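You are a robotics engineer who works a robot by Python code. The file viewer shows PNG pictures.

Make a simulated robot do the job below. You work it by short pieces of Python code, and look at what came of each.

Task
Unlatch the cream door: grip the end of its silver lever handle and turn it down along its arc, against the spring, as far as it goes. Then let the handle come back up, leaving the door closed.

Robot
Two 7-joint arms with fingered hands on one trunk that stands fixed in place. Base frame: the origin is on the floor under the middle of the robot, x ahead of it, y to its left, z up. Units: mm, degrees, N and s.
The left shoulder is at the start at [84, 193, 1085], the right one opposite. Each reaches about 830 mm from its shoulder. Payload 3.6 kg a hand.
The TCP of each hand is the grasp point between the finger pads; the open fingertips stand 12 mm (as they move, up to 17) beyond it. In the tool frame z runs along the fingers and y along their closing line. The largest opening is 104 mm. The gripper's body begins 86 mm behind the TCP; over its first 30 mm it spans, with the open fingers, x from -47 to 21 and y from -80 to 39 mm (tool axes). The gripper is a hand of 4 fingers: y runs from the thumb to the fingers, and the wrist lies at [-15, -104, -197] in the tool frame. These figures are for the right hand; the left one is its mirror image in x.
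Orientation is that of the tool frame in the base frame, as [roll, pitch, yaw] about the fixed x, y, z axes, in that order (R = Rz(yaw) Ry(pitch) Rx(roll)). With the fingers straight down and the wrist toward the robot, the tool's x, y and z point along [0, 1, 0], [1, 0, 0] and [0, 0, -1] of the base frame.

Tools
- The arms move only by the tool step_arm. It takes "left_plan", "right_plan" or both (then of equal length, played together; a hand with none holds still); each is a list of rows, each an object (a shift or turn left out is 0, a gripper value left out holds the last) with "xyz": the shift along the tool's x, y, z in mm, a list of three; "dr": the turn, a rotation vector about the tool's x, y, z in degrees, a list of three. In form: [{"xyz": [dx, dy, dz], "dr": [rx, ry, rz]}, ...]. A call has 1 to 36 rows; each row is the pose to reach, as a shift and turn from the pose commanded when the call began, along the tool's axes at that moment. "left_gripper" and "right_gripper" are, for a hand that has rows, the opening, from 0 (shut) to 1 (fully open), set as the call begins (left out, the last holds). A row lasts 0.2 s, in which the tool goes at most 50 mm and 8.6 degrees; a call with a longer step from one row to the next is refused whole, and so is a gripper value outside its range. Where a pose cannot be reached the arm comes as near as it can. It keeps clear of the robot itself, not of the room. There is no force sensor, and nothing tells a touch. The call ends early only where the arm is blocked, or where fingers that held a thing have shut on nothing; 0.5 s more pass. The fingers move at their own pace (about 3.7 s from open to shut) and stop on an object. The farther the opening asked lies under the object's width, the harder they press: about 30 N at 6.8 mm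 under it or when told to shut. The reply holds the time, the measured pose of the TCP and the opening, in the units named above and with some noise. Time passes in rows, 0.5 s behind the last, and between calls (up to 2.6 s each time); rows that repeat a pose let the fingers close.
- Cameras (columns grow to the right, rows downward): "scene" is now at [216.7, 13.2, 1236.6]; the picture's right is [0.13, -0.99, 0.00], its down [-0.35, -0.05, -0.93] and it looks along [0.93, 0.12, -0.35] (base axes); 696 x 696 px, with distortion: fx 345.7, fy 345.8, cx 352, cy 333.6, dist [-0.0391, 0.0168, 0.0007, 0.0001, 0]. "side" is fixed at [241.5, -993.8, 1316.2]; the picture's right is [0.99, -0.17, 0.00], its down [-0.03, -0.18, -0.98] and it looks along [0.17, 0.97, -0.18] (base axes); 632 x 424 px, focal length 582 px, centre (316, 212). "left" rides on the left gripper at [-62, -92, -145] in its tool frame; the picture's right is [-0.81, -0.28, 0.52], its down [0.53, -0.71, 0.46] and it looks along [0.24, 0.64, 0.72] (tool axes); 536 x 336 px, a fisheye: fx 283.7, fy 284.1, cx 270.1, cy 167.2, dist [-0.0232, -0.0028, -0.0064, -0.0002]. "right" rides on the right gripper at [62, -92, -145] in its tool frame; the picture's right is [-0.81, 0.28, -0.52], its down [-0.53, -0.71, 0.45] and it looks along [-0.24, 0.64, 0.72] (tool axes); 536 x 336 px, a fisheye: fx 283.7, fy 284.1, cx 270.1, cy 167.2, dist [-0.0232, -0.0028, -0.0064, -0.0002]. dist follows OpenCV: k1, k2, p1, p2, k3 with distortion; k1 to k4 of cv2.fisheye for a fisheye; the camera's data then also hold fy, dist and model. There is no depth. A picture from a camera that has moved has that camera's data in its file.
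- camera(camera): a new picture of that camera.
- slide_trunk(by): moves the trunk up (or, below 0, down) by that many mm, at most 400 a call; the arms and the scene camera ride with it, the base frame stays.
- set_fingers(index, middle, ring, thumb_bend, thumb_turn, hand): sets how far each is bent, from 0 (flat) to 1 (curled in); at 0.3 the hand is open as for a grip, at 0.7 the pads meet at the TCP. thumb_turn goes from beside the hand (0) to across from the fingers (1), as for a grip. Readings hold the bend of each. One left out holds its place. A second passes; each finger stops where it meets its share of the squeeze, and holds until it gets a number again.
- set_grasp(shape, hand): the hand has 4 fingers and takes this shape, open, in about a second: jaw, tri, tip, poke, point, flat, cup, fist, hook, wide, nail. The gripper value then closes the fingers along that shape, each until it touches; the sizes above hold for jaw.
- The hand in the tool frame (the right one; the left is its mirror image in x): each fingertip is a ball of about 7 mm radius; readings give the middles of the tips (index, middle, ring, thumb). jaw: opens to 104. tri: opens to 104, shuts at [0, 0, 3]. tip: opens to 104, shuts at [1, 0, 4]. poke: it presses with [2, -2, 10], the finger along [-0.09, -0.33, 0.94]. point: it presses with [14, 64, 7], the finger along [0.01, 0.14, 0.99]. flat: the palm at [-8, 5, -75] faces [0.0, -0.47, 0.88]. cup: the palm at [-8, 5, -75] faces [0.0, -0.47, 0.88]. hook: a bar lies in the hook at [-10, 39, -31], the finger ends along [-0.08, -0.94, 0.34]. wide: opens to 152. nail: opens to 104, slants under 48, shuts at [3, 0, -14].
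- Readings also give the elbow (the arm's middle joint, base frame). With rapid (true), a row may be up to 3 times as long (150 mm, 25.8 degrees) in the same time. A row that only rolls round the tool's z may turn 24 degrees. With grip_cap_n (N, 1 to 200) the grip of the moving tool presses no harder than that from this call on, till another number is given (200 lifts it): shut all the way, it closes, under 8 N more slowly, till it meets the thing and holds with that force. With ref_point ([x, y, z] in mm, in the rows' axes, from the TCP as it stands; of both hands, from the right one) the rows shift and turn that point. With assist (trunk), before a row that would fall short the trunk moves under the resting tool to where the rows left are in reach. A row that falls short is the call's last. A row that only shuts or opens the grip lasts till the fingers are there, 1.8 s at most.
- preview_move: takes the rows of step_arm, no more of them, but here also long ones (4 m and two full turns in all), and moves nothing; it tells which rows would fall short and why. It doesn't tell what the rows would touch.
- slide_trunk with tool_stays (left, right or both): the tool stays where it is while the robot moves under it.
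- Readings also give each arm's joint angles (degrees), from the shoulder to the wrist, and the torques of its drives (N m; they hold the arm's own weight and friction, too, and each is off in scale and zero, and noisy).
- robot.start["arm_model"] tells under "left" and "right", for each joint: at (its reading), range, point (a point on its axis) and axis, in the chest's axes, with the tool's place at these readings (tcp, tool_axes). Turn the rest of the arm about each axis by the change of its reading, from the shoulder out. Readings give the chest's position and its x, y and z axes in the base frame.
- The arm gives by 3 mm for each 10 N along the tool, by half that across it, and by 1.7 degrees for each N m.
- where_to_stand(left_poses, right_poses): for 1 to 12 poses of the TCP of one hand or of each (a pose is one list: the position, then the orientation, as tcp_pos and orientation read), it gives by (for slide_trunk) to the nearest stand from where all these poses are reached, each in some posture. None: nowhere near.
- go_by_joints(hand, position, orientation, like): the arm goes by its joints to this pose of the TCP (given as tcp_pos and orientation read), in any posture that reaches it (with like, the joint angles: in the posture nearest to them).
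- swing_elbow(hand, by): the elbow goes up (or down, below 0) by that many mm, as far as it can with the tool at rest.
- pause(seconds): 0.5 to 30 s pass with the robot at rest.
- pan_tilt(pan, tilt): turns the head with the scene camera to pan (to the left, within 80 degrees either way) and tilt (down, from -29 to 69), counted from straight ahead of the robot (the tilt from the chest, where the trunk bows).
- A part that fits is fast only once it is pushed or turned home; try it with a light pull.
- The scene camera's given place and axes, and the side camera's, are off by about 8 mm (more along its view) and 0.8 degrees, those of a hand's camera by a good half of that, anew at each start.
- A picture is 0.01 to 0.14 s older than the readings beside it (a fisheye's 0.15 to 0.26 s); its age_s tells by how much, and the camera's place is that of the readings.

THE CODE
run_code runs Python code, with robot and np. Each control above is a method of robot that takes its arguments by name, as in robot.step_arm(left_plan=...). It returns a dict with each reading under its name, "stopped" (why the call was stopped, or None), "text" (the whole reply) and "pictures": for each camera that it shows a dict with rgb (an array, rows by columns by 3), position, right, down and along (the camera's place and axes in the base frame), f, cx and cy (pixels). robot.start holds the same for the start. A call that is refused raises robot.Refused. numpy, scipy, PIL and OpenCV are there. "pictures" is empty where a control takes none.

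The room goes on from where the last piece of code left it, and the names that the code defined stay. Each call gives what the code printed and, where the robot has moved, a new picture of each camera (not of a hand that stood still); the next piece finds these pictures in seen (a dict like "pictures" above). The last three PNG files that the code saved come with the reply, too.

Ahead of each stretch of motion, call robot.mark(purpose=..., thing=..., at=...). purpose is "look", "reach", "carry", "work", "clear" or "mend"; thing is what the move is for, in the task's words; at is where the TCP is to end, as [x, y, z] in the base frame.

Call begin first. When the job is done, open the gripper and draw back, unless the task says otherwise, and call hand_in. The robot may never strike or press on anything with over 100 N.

Request:
begin()

```text
The code runs in /workdir/runs/start0.
time_s: 0.0
left_tcp_pos: [402.7, 201.9, 1170.5]
left_orientation: [-180.0, -0.1, 90.0]
left_finger_gap: 103.7
left_shape: jaw
left_bend: [0.3, 0.3, 0.3, 0.3, 0.97]
left_fingertips: [[-5.5, 57.7, 3.5], [11.3, 58.7, 4.2], [28.0, 59.8, 0.0], [0.1, -59.3, 1.8]]
left_joint angles: [36.8, 131.8, 39.1, 118.8, 119.3, -72.3, 49.8]
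left_joint torques: [3.95, 5.09, 4.09, -3.63, -0.61, 0.36, 0.04]
left_elbow: [92.2, 412.0, 1307.0]
right_tcp_pos: [536.6, -182.1, 1190.5]
right_orientation: [179.8, 0.0, 90.0]
right_finger_gap: 103.9
right_shape: jaw
right_bend: [0.3, 0.3, 0.3, 0.3, 0.97]
right_fingertips: [[6.1, 58.8, 2.7], [-11.0, 58.8, 3.5], [-27.2, 58.8, -0.2], [0.3, -58.9, 1.1]]
right_joint angles: [139.1, 37.4, -51.5, 91.7, -107.9, 114.4, -135.4]
right_joint torques: [15.56, -0.65, 4.21, -0.96, -0.58, -0.5, -0.1]
right_elbow: [332.0, -363.8, 1172.0]
trunk travel left (down, up): [-315.0, 221.0]
chest position: [67.4, 0.4, 1096.5]
chest axes: [[0.8339, 0.0, -0.5519], [0.0, 1.0, 0.0], [0.5519, 0.0, 0.8339]]
head pan, tilt: [7.4, 20.8]
at 0 s; pictures: scene, right, left, side
```

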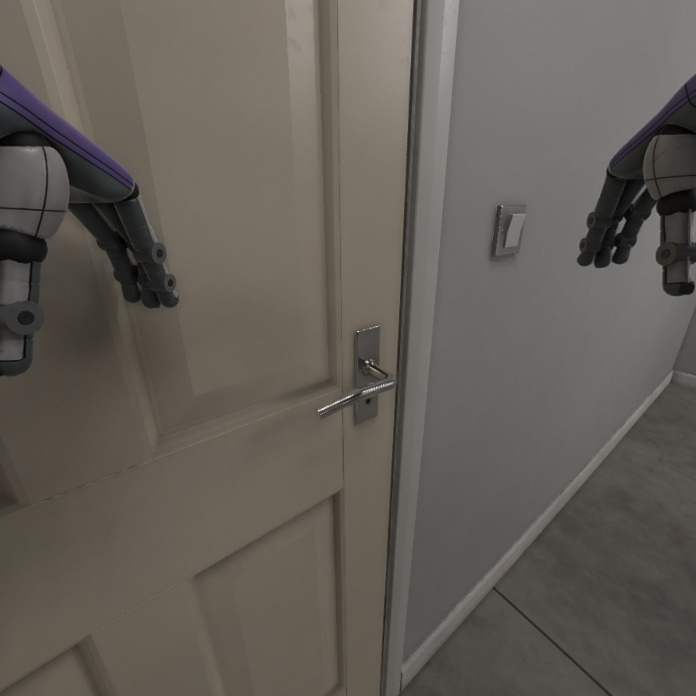

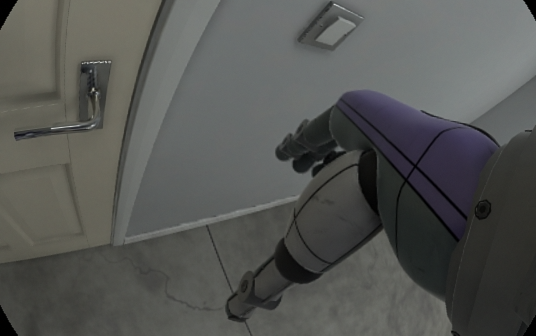

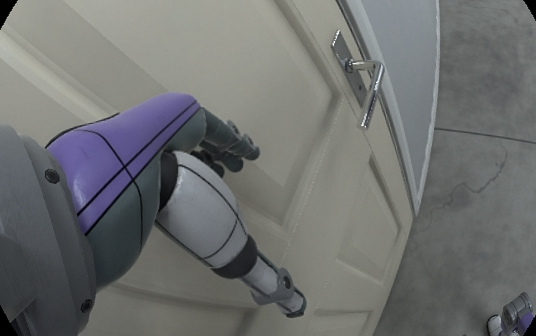

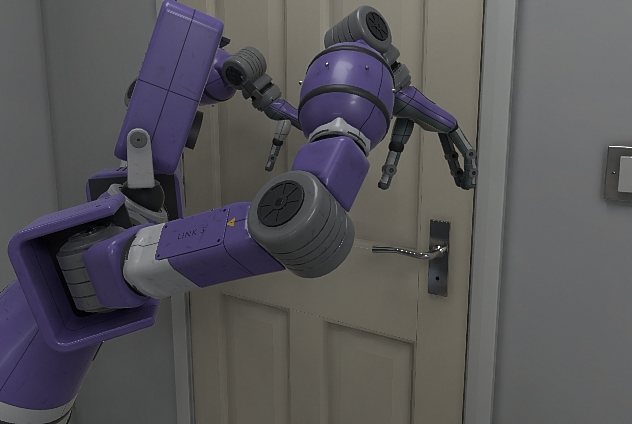

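```python
import numpy as np, cv2
from PIL import Image
S=robot.start
print(S.keys())
P=S['pictures']
for k,v in P.items():
    print(k,{a:(b if a!='rgb' else b.shape) for a,b in v.items()})
print(S['arm_model'])
def crop(pic,x0,y0,x1,y1,sc,name,gain=1.5):
    im=np.clip(pic['rgb'][y0:y1,x0:x1].astype(float)*gain,0,255).astype(np.uint8)
    im=cv2.resize(im,None,fx=sc,fy=sc,interpolation=cv2.INTER_CUBIC)
    for x in range((x0//10+1)*10,x1,10):
        X=int((x-x0+.5)*sc); cv2.line(im,(X,0),(X,8),(255,0,0),1); cv2.putText(im,str(x),(X-12,20),0,0.35,(255,0,0),1)
    for y in range((y0//10+1)*10,y1,10):
        Y=int((y-y0+.5)*sc); cv2.line(im,(0,Y),(8,Y),(255,0,0),1); cv2.putText(im,str(y),(10,Y+4),0,0.35,(255,0,0),1)
    Image.fromarray(im).save(name)
crop(P['scene'],305,315,415,435,8,'a.png')
crop(P['side'],360,210,470,305,8,'b.png')
crop(P['right'],5,50,125,150,8,'c.png')
```

```text
dict_keys(['stopped', 'text', 'time_s', 'left_tcp_pos', 'left_orientation', 'left_finger_gap', 'left_shape', 'left_bend', 'left_fingertips', 'left_joint angles', 'left_joint torques', 'left_elbow', 'right_tcp_pos', 'right_orientation', 'right_finger_gap', 'right_shape', 'right_bend', 'right_fingertips', 'right_joint angles', 'right_joint torques', 'right_elbow', 'trunk travel left (down, up)', 'chest position', 'chest axes', 'head pan, tilt', 'pictures', 'arm_model'])
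scene {'position': array([ 216.7,   13.2, 1236.6]), 'right': array([ 0.1283, -0.9917,  0.    ]), 'down': array([-0.3519, -0.0455, -0.9349]), 'along': array([ 0.9272,  0.1199, -0.3549]), 'f': 345.7, 'cx': 352.0, 'cy': 333.6, 'fy': 345.8, 'dist': array([-0.0391,  0.0168,  0.0007,  0.0001,  0.    ]), 'model': 'radial', 'age_s': 0.106, 'rgb': (696, 696, 3)}
right {'position': array([ 443.7, -118.9, 1334.1]), 'right': array([ 0.2734, -0.8112,  0.5169]), 'down': array([-0.7132, -0.5316, -0.457 ]), 'along': array([ 0.6455, -0.2437, -0.7239]), 'f': 283.7, 'cx': 270.1, 'cy': 167.2, 'fy': 284.1, 'dist': array([-0.0232, -0.0028, -0.0064, -0.0002]), 'model': 'fisheye', 'age_s': 0.201, 'rgb': (336, 536, 3)}
left {'position': array([ 311.5,  139.8, 1316.4]), 'right': array([-0.2759, -0.8092, -0.5188]), 'down': array([-0.7126,  0.5344, -0.4547]), 'along': array([ 0.6452,  0.2442, -0.724 ]), 'f': 283.7, 'cx': 270.1, 'cy': 167.2, 'fy': 284.1, 'dist': array([-0.0232, -0.0028, -0.0064, -0.0002]), 'model': 'fisheye', 'age_s': 0.198, 'rgb': (336, 536, 3)}
side {'position': array([ 241.5, -993.8, 1316.2]), 'right': array([ 0.9856, -0.1693,  0.    ]), 'down': array([-0.0313, -0.1823, -0.9827]), 'along': array([ 0.1664,  0.9686, -0.185 ]), 'f': 582.5, 'cx': 316.0, 'cy': 212.0, 'age_s': 0.104, 'rgb': (424, 632, 3)}
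{'left': {'at': [36.77, 131.84, 39.06, 118.83, 119.29, -72.34, 49.75], 'range': [[-66.0, 170.0], [-23.0, 147.0], [-147.0, 147.0], [2.0, 144.0], [-164.0, 164.0], [-115.0, 115.0], [-172.0, 172.0]], 'point': [[20.0, 124.6, 0.0], [20.0, 192.6, 0.0], [-17.4, 262.3, 50.0], [-94.6, 412.8, 191.2], [-54.8, 358.9, 260.8], [41.4, 216.4, 354.7], [93.3, 216.4, 336.3]], 'axis': [[0.0, -1.0, 0.0], [0.801, 0.0, 0.5986], [0.3993, -0.745, -0.5343], [0.851, 0.518, -0.0862], [-0.4913, 0.7275, -0.479], [-0.2547, -0.6459, -0.7197], [-0.9427, 0.0, 0.3336]], 'slides': [False, False, False, False, False, False, False], 'tcp': [237.4, 201.4, 247.9], 'tool_axes': [[0.0, 1.0, 0.0002], [0.8338, -0.0002, 0.5521], [0.5521, 0.0002, -0.8338]]}, 'right': {'at': [139.06, 37.36, -51.54, 91.65, -107.89, 114.39, -135.42], 'range': [[-66.0, 170.0], [-23.0, 147.0], [-147.0, 147.0], [2.0, 144.0], [-164.0, 164.0], [-115.0, 115.0], [-172.0, 172.0]], 'point': [[20.0, -124.6, 0.0], [20.0, -192.6, 0.0], [68.7, -249.4, 56.2], [177.9, -363.8, 209.7], [176.9, -322.0, 296.8], [143.0, -196.8, 443.5], [194.9, -196.8, 425.2]], 'axis': [[0.0, -1.0, 0.0], [0.7554, 0.0, -0.6553], [0.5208, -0.6069, 0.6004], [-0.8389, -0.4943, 0.228], [-0.1734, 0.6396, 0.7489], [-0.2334, 0.7121, -0.6622], [0.943, -0.0003, -0.3328]], 'slides': [False, False, False, False, False, False, False], 'tcp': [339.1, -181.9, 336.9], 'tool_axes': [[0.0002, 1.0, -0.0003], [0.8333, 0.0, 0.5529], [0.5529, -0.0004, -0.8333]]}}
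at 0 s; pictures: a.png, b.png, c.png
```

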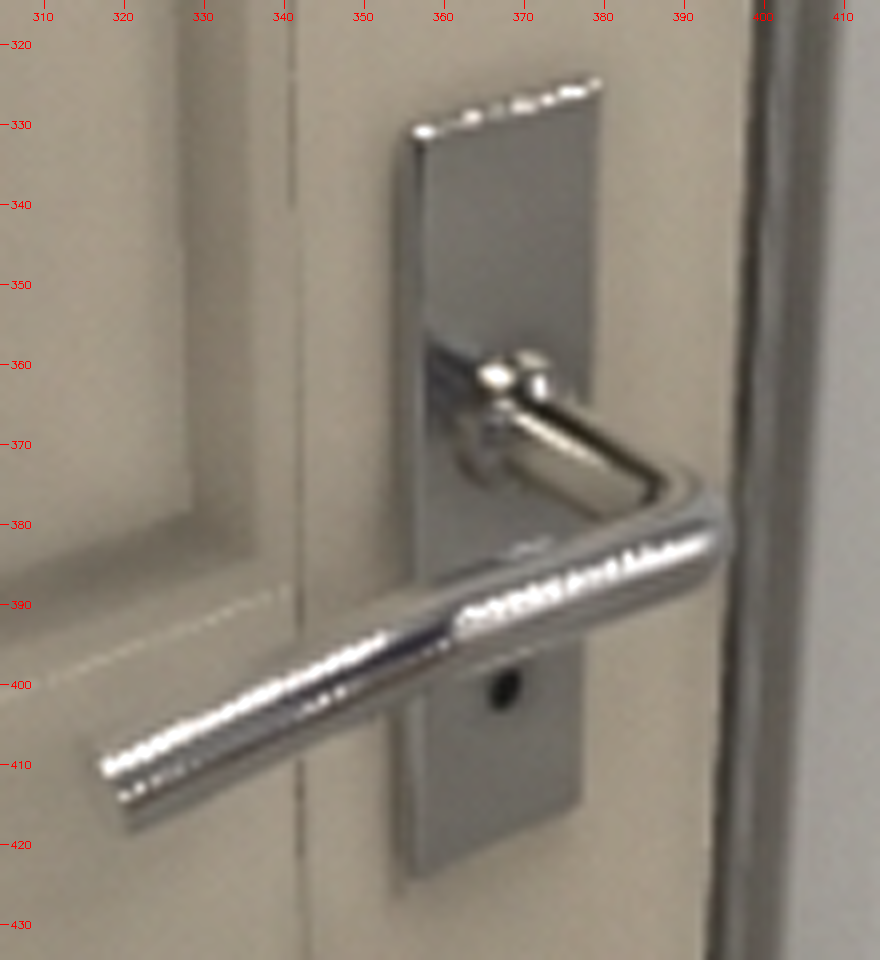

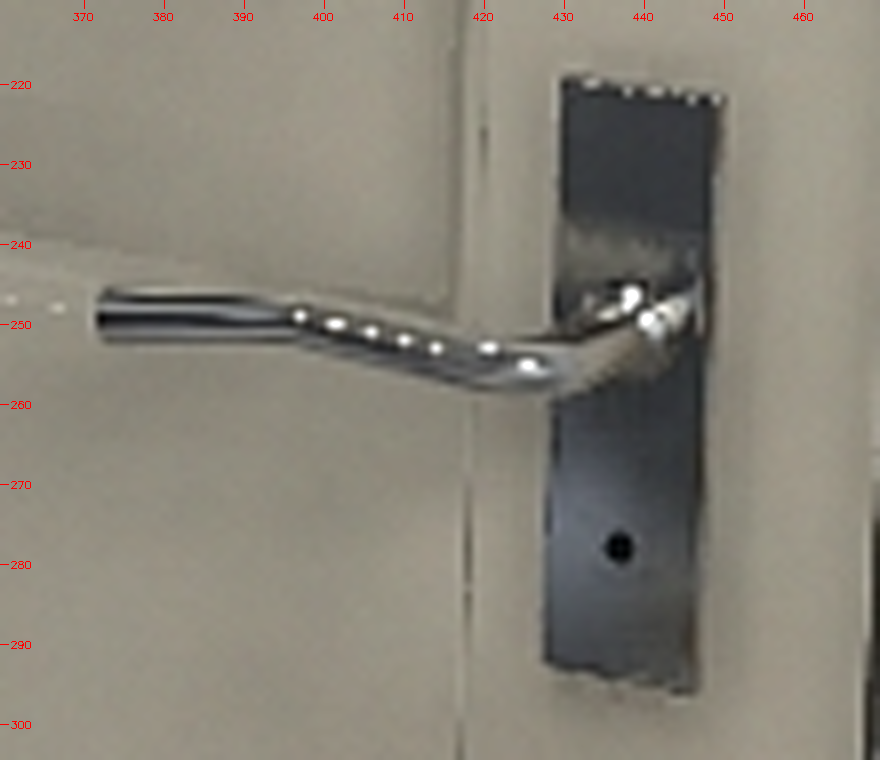

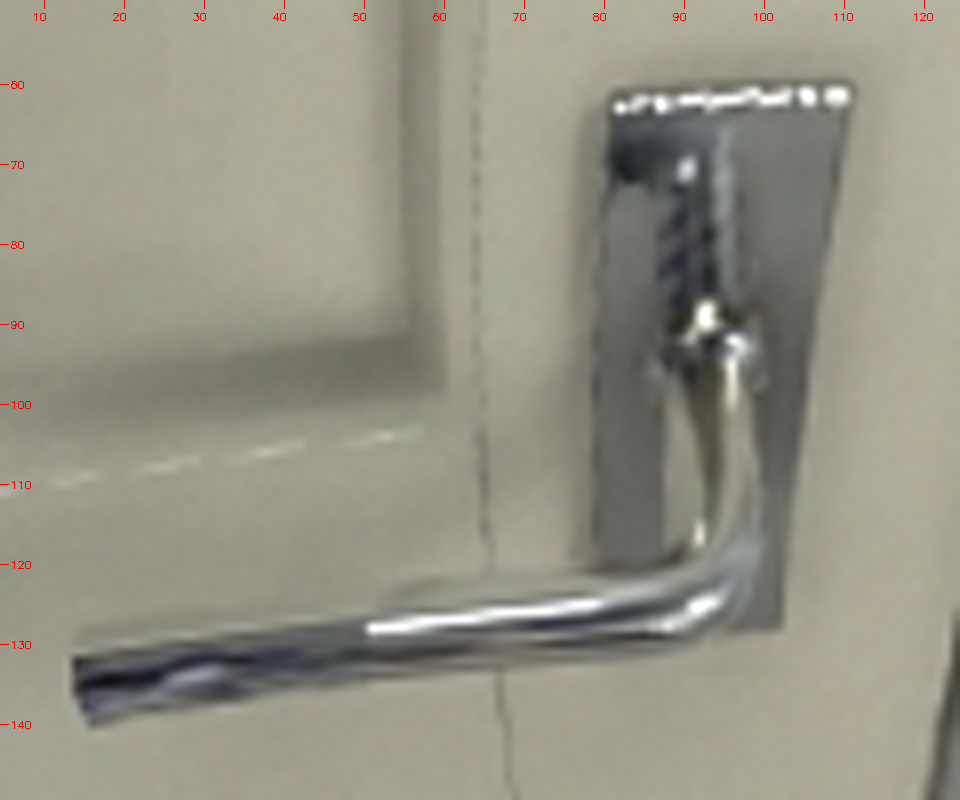

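```python
crop(P['left'],320,20,400,140,8,'a.png',1.2)
def ray(pic,uv):
    K=np.array([[pic['f'],0,pic['cx']],[0,pic.get('fy',pic['f']),pic['cy']],[0,0,1.]])
    p=np.array(uv,float).reshape(1,1,2)
    m=pic.get('model')
    if m=='fisheye': n=cv2.fisheye.undistortPoints(p,K,np.array(pic['dist'])).ravel()
    elif m=='radial': n=cv2.undistortPoints(p,K,np.array(pic['dist'])).ravel()
    else: n=np.array([(uv[0]-pic['cx'])/pic['f'],(uv[1]-pic['cy'])/pic['f']])
    d=n[0]*pic['right']+n[1]*pic['down']+pic['along']
    return np.array(pic['position'],float),d/np.linalg.norm(d)
def proj(pic,X):
    K=np.array([[pic['f'],0,pic['cx']],[0,pic.get('fy',pic['f']),pic['cy']],[0,0,1.]])
    X=np.atleast_2d(X)-pic['position']
    c=np.stack([X@pic['right'],X@pic['down'],X@pic['along']],1)
    m=pic.get('model')
    if m=='fisheye':
        r=np.hypot(c[:,0],c[:,1]); th=np.arctan2(r,c[:,2]); k=pic['dist']
        td=th*(1+k[0]*th**2+k[1]*th**4+k[2]*th**6+k[3]*th**8)
        return np.stack([K[0,0]*td*c[:,0]/r+K[0,2],K[1,1]*td*c[:,1]/r+K[1,2]],1)
    d=np.array(pic['dist']) if m=='radial' else np.zeros(5)
    return cv2.projectPoints(c.reshape(-1,1,3),np.zeros(3),np.zeros(3),K,d)[0].reshape(-1,2)
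def tri(obs):
    A=np.zeros((3,3));b=np.zeros(3);rs=[]
    for pic,uv in obs:
        o,d=ray(pic,uv);M=np.eye(3)-np.outer(d,d);A+=M;b+=M@o;rs.append((o,M))
    X=np.linalg.solve(A,b)
    return X,[round(float(np.linalg.norm(M@(X-o))),1) for o,M in rs]
F={'TL':dict(scene=(357.5,331.5),side=(430,219.3),right=(81.3,63.3)),
'TR':dict(scene=(380,325.5),side=(449.5,222),right=(111,62)),
'BR':dict(scene=(377.3,414.5),side=(446.5,296.5),right=(102,128)),
'BL':dict(scene=(357,424.3),side=(427.6,292.3)),
'key':dict(scene=(367.6,400.6),side=(437,278)),
'tip':dict(scene=(319,414),side=(372,249),right=(14.5,135.3)),
}
for k,v in F.items():
    print(k,tri([(P[c],uv) for c,uv in v.items()]))
for n,k in (('b.png','scene'),('c.png','side')):
    Image.fromarray(cv2.resize(np.clip(P[k]['rgb']*1.5,0,255).astype(np.uint8),None,fx=2,fy=2,interpolation=cv2.INTER_CUBIC)).save(n)
```

```text
TL (array([ 642.37797862,   62.264989  , 1085.13528024]), [7.8, 9.4, 3.3])
TR (array([ 670.99751469,   34.61339076, 1084.41320538]), [7.6, 9.4, 3.8])
BR (array([671.02227194,  34.93756325, 938.51816774]), [6.5, 7.7, 3.8])
BL (array([643.71854261,  60.95876103, 939.03326708]), [7.3, 7.3])
key (array([657.12323905,  47.13848568, 971.95727812]), [7.2, 7.2])
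tip (array([ 536.17258808,   92.66914416, 1025.5187991 ]), [7.4, 6.8, 2.5])
at 0 s; pictures: a.png, b.png, c.png
```

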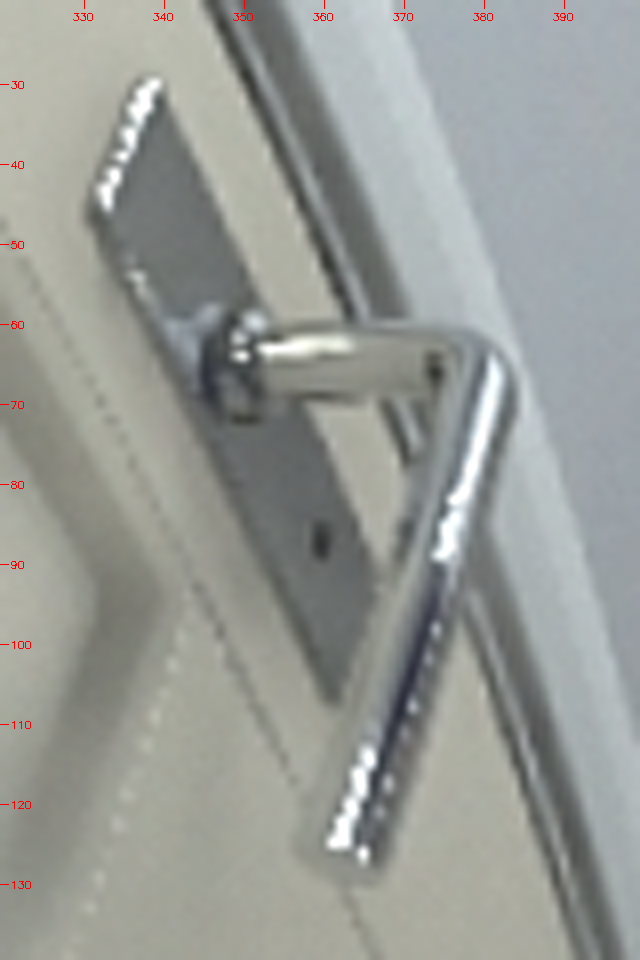

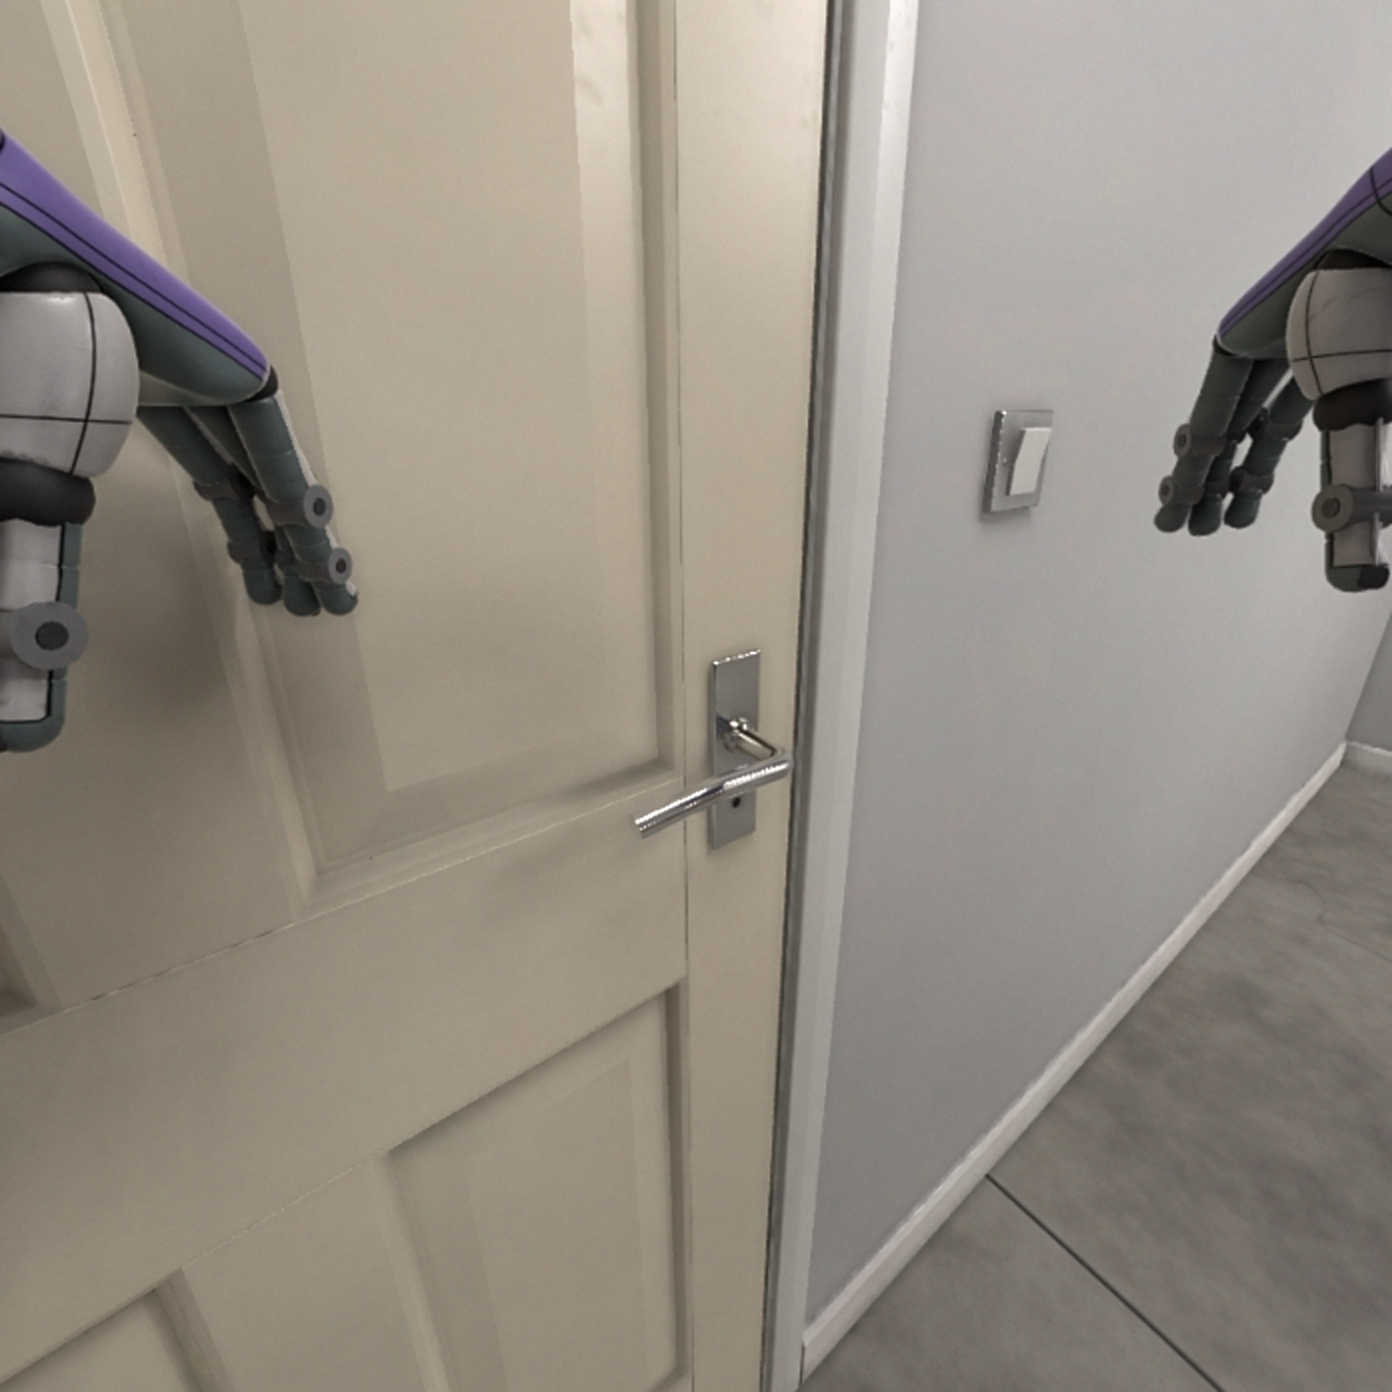

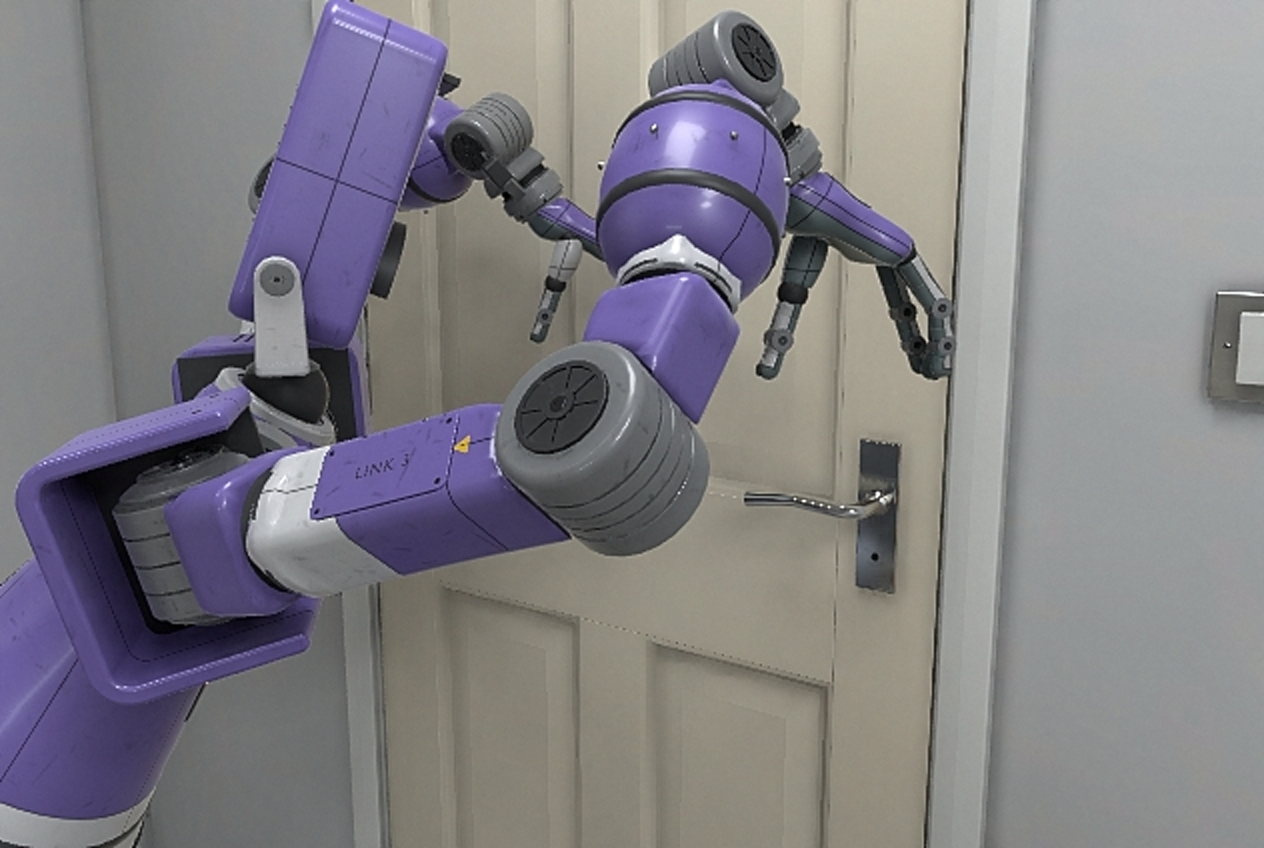

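```python
from scipy.spatial.transform import Rotation as Rot
def Rof(o): return Rot.from_euler('xyz',o,degrees=True).as_matrix()
def tips(r,h): return np.array(r[h+'_tcp_pos'])+np.array(r[h+'_fingertips'])@Rof(r[h+'_orientation']).T
def crop2(pic,x0,y0,x1,y1,sc,pts=None,gain=1.5,rad=None):
    im=np.clip(pic['rgb'][y0:y1,x0:x1].astype(float)*gain,0,255).astype(np.uint8)
    im=cv2.resize(im,None,fx=sc,fy=sc,interpolation=cv2.INTER_CUBIC)
    st=10 if sc>=4 else 20
    for x in range((x0//st+1)*st,x1,st):
        X=int((x-x0+.5)*sc); cv2.line(im,(X,0),(X,8),(255,0,0),1); cv2.putText(im,str(x),(X-12,20),0,0.35,(255,0,0),1)
    for y in range((y0//st+1)*st,y1,st):
        Y=int((y-y0+.5)*sc); cv2.line(im,(0,Y),(8,Y),(255,0,0),1); cv2.putText(im,str(y),(10,Y+4),0,0.35,(255,0,0),1)
    if pts is not None:
        pts=np.atleast_2d(pts)
        for X3,(u,v) in zip(pts,proj(pic,pts)):
            c=(int((u-x0+.5)*sc),int((v-y0+.5)*sc))
            cv2.circle(im,c,2,(0,255,0),-1)
            if rad: cv2.circle(im,c,int(rad*pic['f']/np.linalg.norm(X3-pic['position'])*sc),(0,255,0),1)
    return im
def sheet(ims,name):
    H=max(i.shape[0] for i in ims)
    Image.fromarray(np.hstack([np.pad(i,((0,H-i.shape[0]),(0,6),(0,0))) for i in ims])).save(name)
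TL_,TR_=tips(S,'left'),tips(S,'right')
sheet([crop2(P['scene'],0,250,190,390,4,TL_,2,7),crop2(P['scene'],560,200,696,310,5,TR_,2,7)],'a.png')
sheet([crop2(P['side'],255,140,295,185,7,TL_,2,7),crop2(P['side'],370,140,490,200,7,TR_,2,7),crop2(P['side'],592,135,632,210,7)],'b.png')
sheet([crop2(P['scene'],480,195,540,265,8),crop2(P['right'],285,0,375,65,8,None,1.2)],'c.png')
for c in P: print(c,proj(P[c],TL_).round(1).tolist(),proj(P[c],TR_).round(1).tolist())
```

```text
scene [[163.4, 297.3], [145.4, 297.2], [126.8, 291.2], [0.3, 355.1]] [[584.5, 255.7], [602.1, 257.0], [620.0, 253.7], [677.8, 278.3]]
right [[-70.9, 62.9], [-71.0, 57.8], [-70.8, 50.3], [-93.7, 144.3]] [[286.1, 152.8], [302.8, 165.1], [321.2, 173.9], [243.6, 304.5]]
left [[257.9, 156.9], [241.1, 168.0], [221.6, 175.8], [301.6, 307.3]] [[454.4, -69.4], [460.9, -70.8], [465.9, -74.4], [524.4, -44.0]]
side [[322.8, 175.0], [321.8, 174.4], [321.0, 171.5], [266.6, 175.1]] [[456.1, 189.2], [460.7, 191.4], [465.4, 190.6], [381.4, 191.0]]
at 0 s; pictures: a.png, b.png, c.png
```

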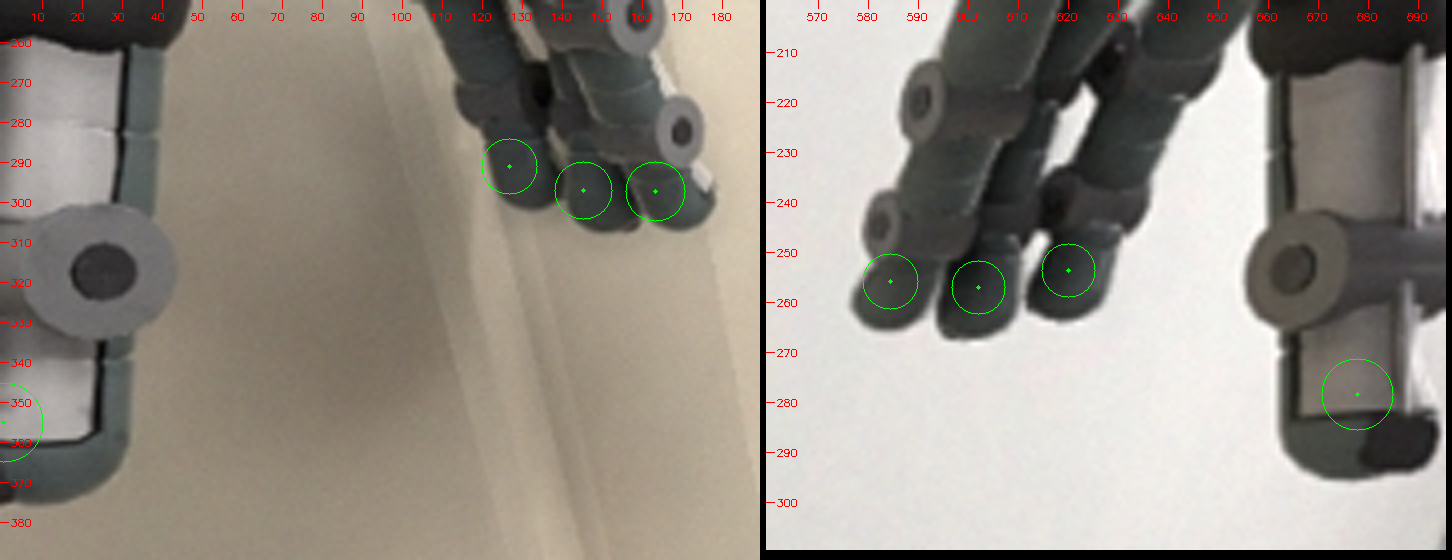

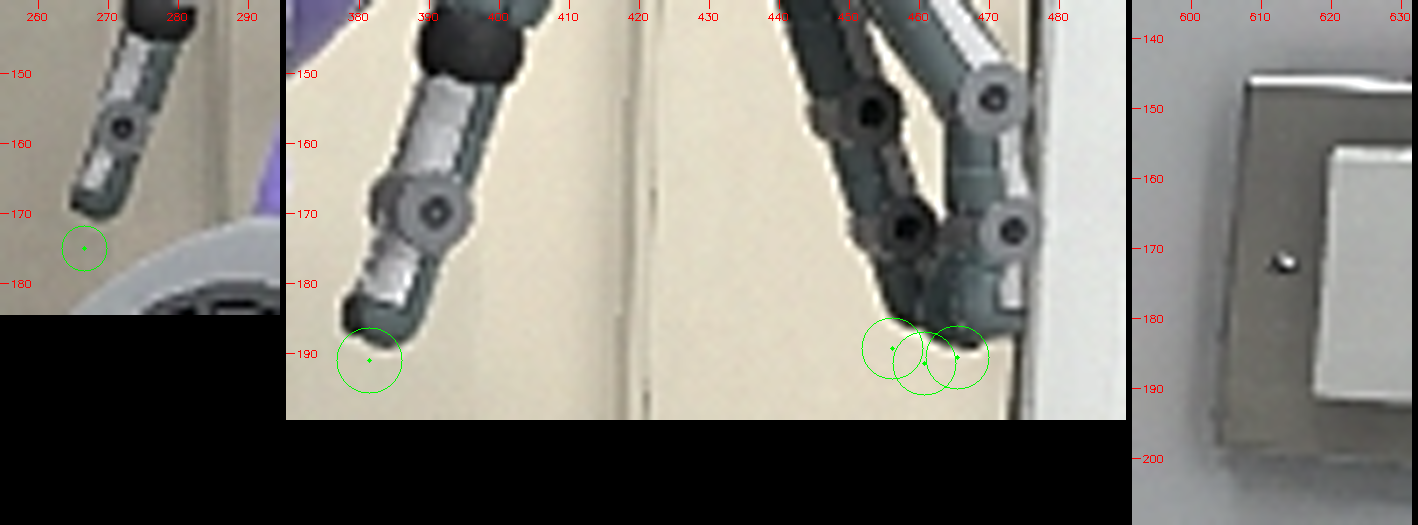

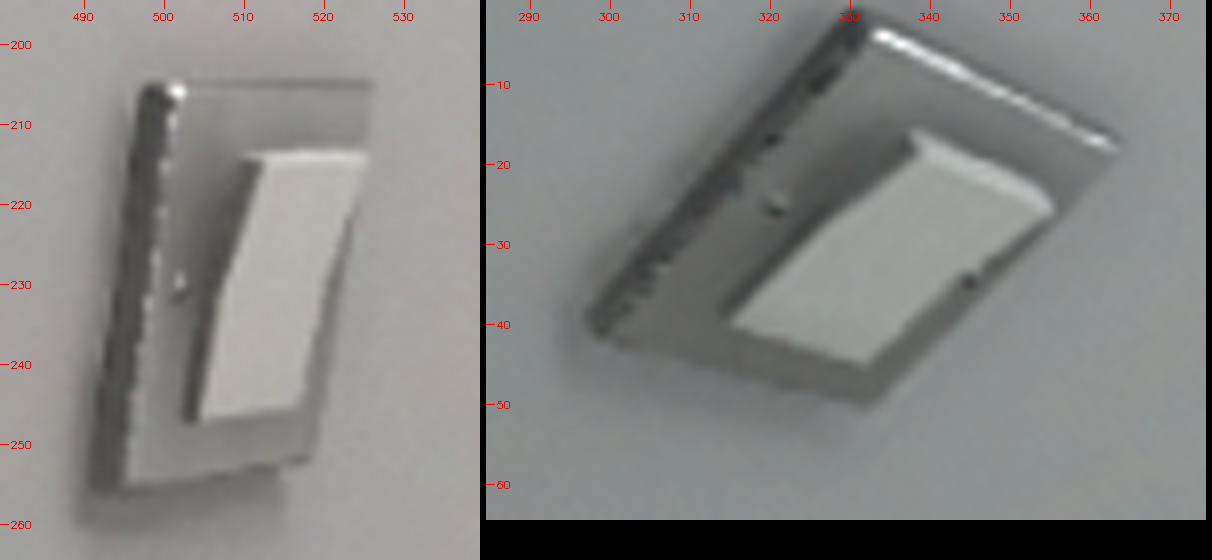

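```python
sheet([crop2(P['scene'],320,470,360,510,8,None,2.5),crop2(P['scene'],170,555,215,600,8,None,2.5),crop2(P['scene'],65,615,110,660,8,None,2.5),crop2(P['scene'],0,490,50,535,7,None,2.5)],'a.png')
sheet([crop2(P['side'],205,280,430,360,6,None,2)],'b.png')
sheet([crop2(P['right'],215,110,345,330,4,TR_,2,7),crop2(P['left'],190,110,320,330,4,TL_,2,7)],'c.png')
```

```text
at 0 s; pictures: a.png, b.png, c.png
```

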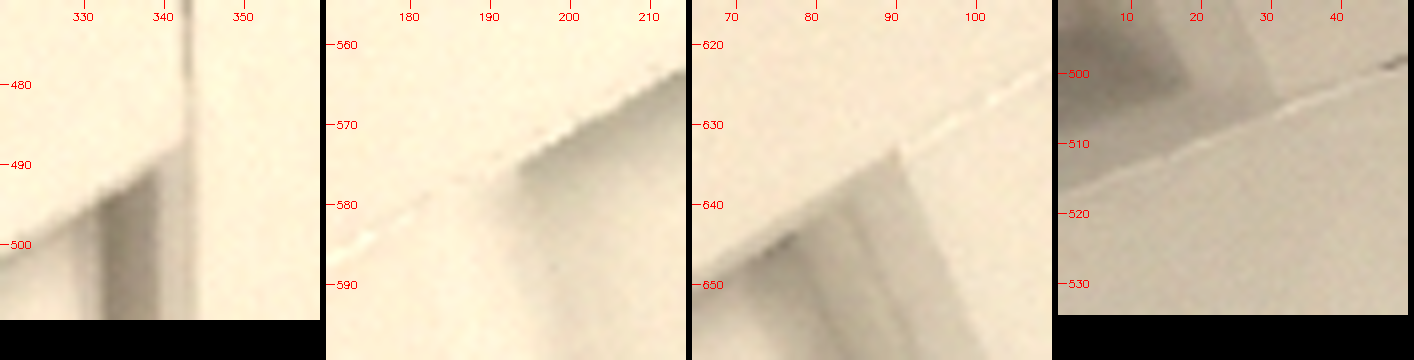

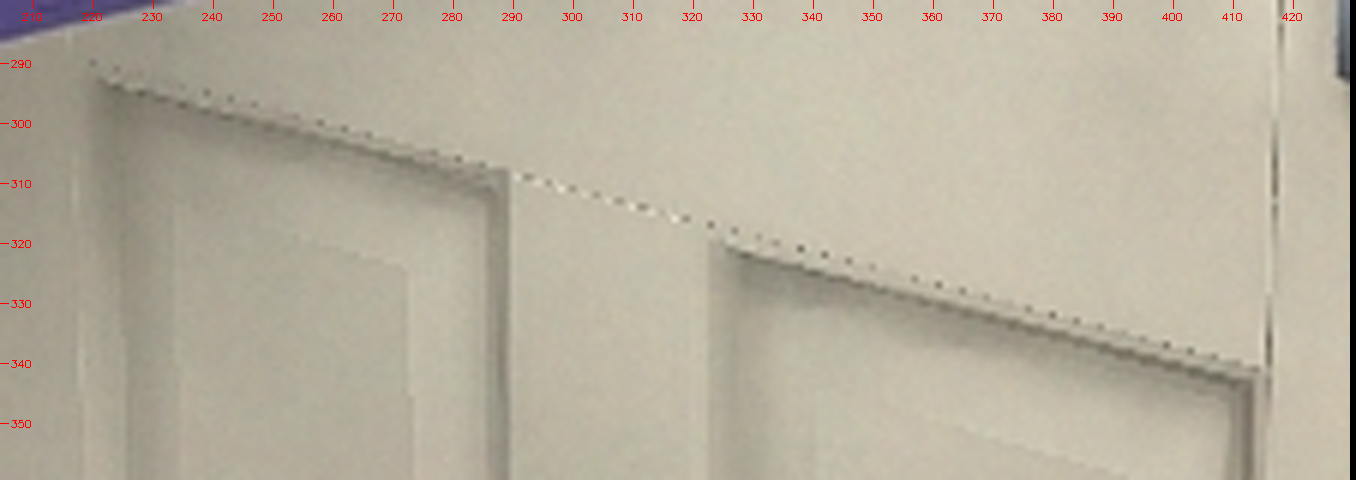

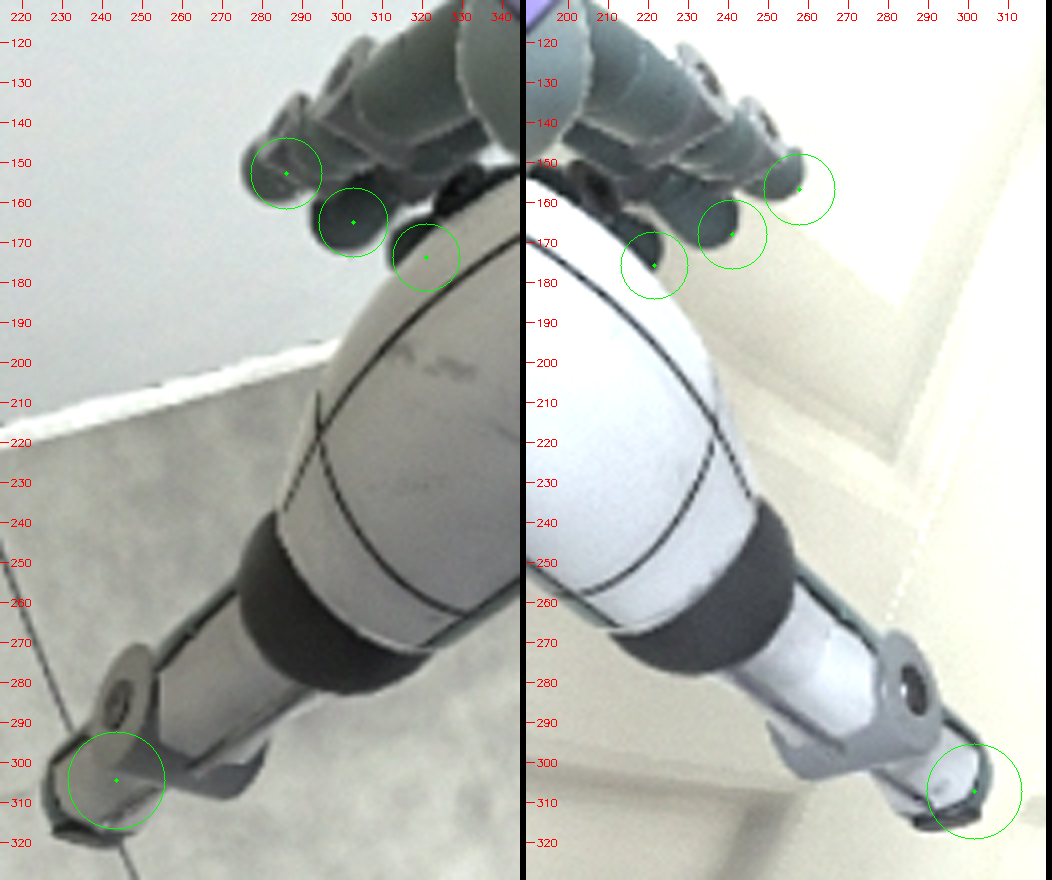

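```python
from scipy.optimize import least_squares
def adj(pic,e):
    q=dict(pic); B=np.stack([pic['right'],pic['down'],pic['along']],1)
    B2=B@Rot.from_rotvec(np.radians(e[3:])).as_matrix()
    q['position']=pic['position']+B@e[:3]; q['right'],q['down'],q['along']=B2.T
    return q
F={'TL':dict(scene=(357.5,331.5),side=(430,219.3),right=(81.3,63.3),left=(333,45.7)),
'TR':dict(scene=(380,325.5),side=(449.5,222),right=(111,62),left=(339.5,30)),
'BR':dict(scene=(377.3,414.5),side=(446.5,296.5),right=(102,128),left=(367,92.5)),
'BL':dict(scene=(357,424.3),side=(427.6,292.3),left=(361.7,108)),
'key':dict(scene=(367.6,400.6),side=(437,278),left=(359.6,87.2)),
'tip':dict(scene=(319,414),side=(372,249),right=(14.5,135.3),left=(362.3,126.5)),
'mid':dict(scene=(360,394),side=(396,249.7),right=(51,129.3),left=(374.5,89)),
'elb':dict(scene=(391.5,381.5),side=(427,255.5),right=(94.5,125),left=(380.5,65)),
'root':dict(scene=(368.5,366.5),side=(439.5,249.5),right=(93.5,94),left=(349,64.5)),
'p1':dict(scene=(343,486.5),side=(416,341)),
'p2':dict(side=(323,317),scene=(186,577.5)),
'p3':dict(scene=(90,633),side=(289.5,308)),
'p4':dict(side=(217,289.3)),
'q1':dict(scene=(341.7,387.5),right=(64.8,102.7)),
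'q3':dict(scene=(31,505.3)),
'sTL':dict(scene=(501.7,206),right=(333,3.7),side=(608.3,146.3)),
'sTR':dict(scene=(526.3,205),right=(364,18.3)),
'sBL':dict(scene=(495,255.5),right=(300,41.5),side=(604,199)),
'sBR':dict(scene=(518.5,252),right=(332.5,50.5)),
'screw':dict(scene=(502,230.5),right=(321,25),side=(613.5,172)),
}
known=[('scene',TL_[0],(168.5,298)),('scene',TL_[1],(150,298)),('scene',TL_[2],(131,292.5)),
('scene',TR_[0],(584.7,257.5)),('scene',TR_[1],(602,259.3)),('scene',TR_[2],(620,256)),
('side',TL_[3],(268.7,167)),('side',TR_[3],(383.5,183.7)),('side',TR_[2],(467.5,183.5)),
('right',TR_[0],(284,152.8)),('right',TR_[1],(301,164.3)),('right',TR_[3],(240,306)),
('left',TL_[0],(250.5,151.5)),('left',TL_[1],(234,163)),('left',TL_[3],(292,303))]
cams=['scene','side','right','left']
sig={'scene':[5,5,8,.5,.5,.5],'side':[5,5,8,.5,.5,.5],'right':[3,3,4,.35,.35,.35],'left':[3,3,4,.35,.35,.35]}
names=dict(ox=657,oy=48,oz=1025,psi=45,w=20,zt=60,zb=-86,zk=-53,tu=115,tn=55,tz=0,mu=60,mn=55,mz=4,en=55,dn=-5,pu1=45,pu2=300,pu3=400,pu4=650,pz=-200,qz=-20,su0=-200,su1=-286,sz0=200,sz1=114,sn=0,scu=-212,scz=157)
def model(g):
    O=np.array([g['ox'],g['oy'],g['oz']]);a=np.radians(g['psi'])
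    n=-np.array([np.cos(a),np.sin(a),0]);u=np.array([-np.sin(a),np.cos(a),0]);z=np.array([0,0,1.])
    D=lambda a,b,c:O+a*u+b*n+c*z
    return dict(TL=D(g['w'],0,g['zt']),TR=D(-g['w'],0,g['zt']),BL=D(g['w'],0,g['zb']),BR=D(-g['w'],0,g['zb']),key=D(0,0,g['zk']),
    tip=D(g['tu'],g['tn'],g['tz']),mid=D(g['mu'],g['mn'],g['mz']),elb=D(0,g['en'],0),root=D(0,3,0),
    p1=D(g['pu1'],g['dn'],g['pz']),p2=D(g['pu2'],g['dn'],g['pz']),p3=D(g['pu3'],g['dn'],g['pz']),p4=D(g['pu4'],g['dn'],g['pz']),
    q1=D(g['pu1'],g['dn'],g['qz']),q3=D(g['pu3'],g['dn'],g['qz']),
    sTL=D(g['su0'],g['sn'],g['sz0']),sTR=D(g['su1'],g['sn'],g['sz0']),sBL=D(g['su0'],g['sn'],g['sz1']),sBR=D(g['su1'],g['sn'],g['sz1']),screw=D(g['scu'],g['sn'],g['scz']))
sp={'mid':2,'elb':1.5,'root':1.5,'p2':2,'p4':1}
def res(x):
    g=dict(zip(names,x[24:]));M=model(g);C={c:adj(P[c],x[6*i:6*i+6]) for i,c in enumerate(cams)}
    r=[x[6*i:6*i+6]/sig[c] for i,c in enumerate(cams)]
    for k,v in F.items():
        for c,uv in v.items(): r.append((proj(C[c],M[k])[0]-uv)/sp.get(k,.6))
    for c,X,uv in known: r.append((proj(C[c],X)[0]-uv)/(1 if c=='side' else 2))
    return np.concatenate(r)
sol=least_squares(res,np.r_[np.zeros(24),list(names.values())],loss='soft_l1')
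sd=np.sqrt(np.diag(np.linalg.inv(sol.jac.T@sol.jac)))
print(sol.cost,len(sol.fun),np.abs(sol.fun).max())
print(sol.x[:24].reshape(4,6).round(2))
g=dict(zip(names,sol.x[24:]))
for (k,v),s in zip(g.items(),sd[24:]): print(k,round(v,1),'+-',round(s,1))
print({k:v.round(1).tolist() for k,v in model(g).items()})
E={c:sol.x[6*i:6*i+6] for i,c in enumerate(cams)}
```

```text
23.559656120818737 168 2.039199236661868
[[-2.34 -3.87 -2.56 -0.43  0.    0.03]
 [-0.44 -0.52  0.95 -0.76 -0.15  0.17]
 [ 1.07 -0.09  3.71 -0.35  0.19 -0.21]
 [ 3.63  3.07 -0.59 -0.19  0.49 -0.45]]
ox 658.9 +- 1.5
oy 49.3 +- 0.9
oz 1018.6 +- 1.8
psi 44.8 +- 0.3
w 19.9 +- 0.3
zt 57.8 +- 1.4
zb -90.5 +- 1.5
zk -56.9 +- 1.5
tu 117.0 +- 0.9
tn 51.9 +- 1.3
tz -3.6 +- 1.7
mu 61.1 +- 1.9
mn 57.6 +- 2.4
mz 5.4 +- 3.0
en 53.2 +- 1.9
dn -5.2 +- 1.3
pu1 43.4 +- 0.8
pu2 280.2 +- 2.3
pu3 375.9 +- 1.7
pu4 617.1 +- 4.8
pz -202.5 +- 2.0
qz -21.9 +- 1.7
su0 -283.2 +- 1.4
su1 -365.0 +- 2.2
sz0 215.3 +- 1.7
sz1 132.0 +- 1.7
sn 5.7 +- 1.5
scu -294.1 +- 1.5
scz 174.4 +- 1.7
{'TL': [644.9, 63.4, 1076.4], 'TR': [673.0, 35.2, 1076.4], 'BL': [644.9, 63.4, 928.1], 'BR': [673.0, 35.2, 928.1], 'key': [658.9, 49.3, 961.7], 'tip': [539.6, 95.6, 1015.0], 'mid': [575.0, 52.0, 1024.0], 'elb': [621.2, 11.8, 1018.6], 'root': [656.8, 47.2, 1018.6], 'p1': [632.1, 83.7, 816.1], 'p2': [465.1, 251.7, 816.1], 'p3': [397.6, 319.5, 816.1], 'p4': [227.5, 490.6, 816.1], 'q1': [632.1, 83.7, 996.7], 'q3': [397.6, 319.5, 996.7], 'sTL': [854.6, -155.6, 1233.9], 'sTR': [912.3, -213.6, 1233.9], 'sBL': [854.6, -155.6, 1150.6], 'sBR': [912.3, -213.6, 1150.6], 'screw': [862.2, -163.3, 1193.0]}
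at 0 s; pictures: none, as the robot has not moved
```

```python
O=np.array([g['ox'],g['oy'],g['oz']]);a=np.radians(g['psi'])
N=-np.array([np.cos(a),np.sin(a),0]);U=np.array([-np.sin(a),np.cos(a),0]);Z=np.array([0,0,1.])
D=lambda a,b,c:O+a*U+b*N+c*Z
toD=lambda X:(np.asarray(X)-O)@np.stack([U,N,Z],1)
def rows(p0,R0,poses):
    return [dict(xyz=(R0.T@(p-p0)).tolist(),dr=np.degrees(Rot.from_matrix(R0.T@R).as_rotvec()).tolist()) for p,R in poses]
def ease(n,k=0.25):
    t=(np.arange(n)+.5)/n; v=np.minimum(1,np.minimum(t,1-t)/k); return np.cumsum(v)/v.sum()
def line(p0,R0,p1,R1,n):
    rv=Rot.from_matrix(R0.T@R1).as_rotvec()
    return [(p0+s*(p1-p0),R0@Rot.from_rotvec(s*rv).as_matrix()) for s in ease(n)]
def arc(p,R,th):
    Q=Rot.from_rotvec(np.radians(th)*N).as_matrix(); return O+Q@(p-O),Q@R
p0=np.array(S['right_tcp_pos']);R0=Rof(S['right_orientation'])
for tilt in (0,12):
    Rg=np.stack([U,Z,-N],1)@Rot.from_euler('x',tilt,degrees=True).as_matrix()
    pg=D(100,55,-1); pp=pg-65*Rg[:,2]
    print(tilt,Rg[:,2],pg,toD(arc(pg,Rg,45)[0]))
    poses=line(p0,R0,pp,Rg,18)+line(pp,Rg,pg,Rg,4)+[arc(pg,Rg,t) for t in range(5,66,5)]
    r=robot.preview_move(right_plan=rows(p0,R0,poses)); print(r)
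```

```text
0 [0.70913541 0.70507232 0.        ] [ 549.42905795   81.41019835 1017.60326133] [ 70.00357134  55.         -71.4177849 ]
{'stopped': None, 'text': 'right hand would fall short: row 25, 26, 27, 28, 29, 30, 31, 32, 33, 34, 35 (row 25: joint 5, 7 at its end (1 is at the shoulder); short by 9.0 mm and 5.0 degrees; another posture of the arm reaches the last pose; with assist the robot looks for a place from which the rows are in reach)\nright fingertips at the last pose, as now bent (base frame): [[553.0, 81.0, 945.0], [558.0, 77.0, 961.0], [561.0, 69.0, 977.0], [629.0, 3.0, 901.0]]', 'right hand would fall short': 'row 25, 26, 27, 28, 29, 30, 31, 32, 33, 34, 35 (row 25: joint 5, 7 at its end (1 is at the shoulder); short by 9.0 mm and 5.0 degrees; another posture of the arm reaches the last pose; with assist the robot looks for a place from which the rows are in reach)', 'right fingertips at the last pose, as now bent (base frame)': [[553.0, 81.0, 945.0], [558.0, 77.0, 961.0], [561.0, 69.0, 977.0], [629.0, 3.0, 901.0]], 'pictures': {}}
12 [ 0.6936391   0.68966479 -0.20791169] [ 549.42905795   81.41019835 1017.60326133] [ 70.00357134  55.         -71.4177849 ]
{'stopped': None, 'text': 'right hand would fall short: row 26, 27, 28, 29, 30, 31, 32, 33, 34, 35 (row 26: joint 5, 7 at its end (1 is at the shoulder); short by 9.0 mm and 5.0 degrees; another posture of the arm reaches the last pose; with assist the robot looks for a place from which the rows are in reach)\nright fingertips at the last pose, as now bent (base frame): [[563.0, 88.0, 945.0], [568.0, 85.0, 960.0], [570.0, 77.0, 976.0], [620.0, -5.0, 902.0]]', 'right hand would fall short': 'row 26, 27, 28, 29, 30, 31, 32, 33, 34, 35 (row 26: joint 5, 7 at its end (1 is at the shoulder); short by 9.0 mm and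 5.0 degrees; another posture of the arm reaches the last pose; with assist the robot looks for a place from which the rows are in reach)', 'right fingertips at the last pose, as now bent (base frame)': [[563.0, 88.0, 945.0], [568.0, 85.0, 960.0], [570.0, 77.0, 976.0], [620.0, -5.0, 902.0]], 'pictures': {}}
at 0 s; pictures: scene, side
```

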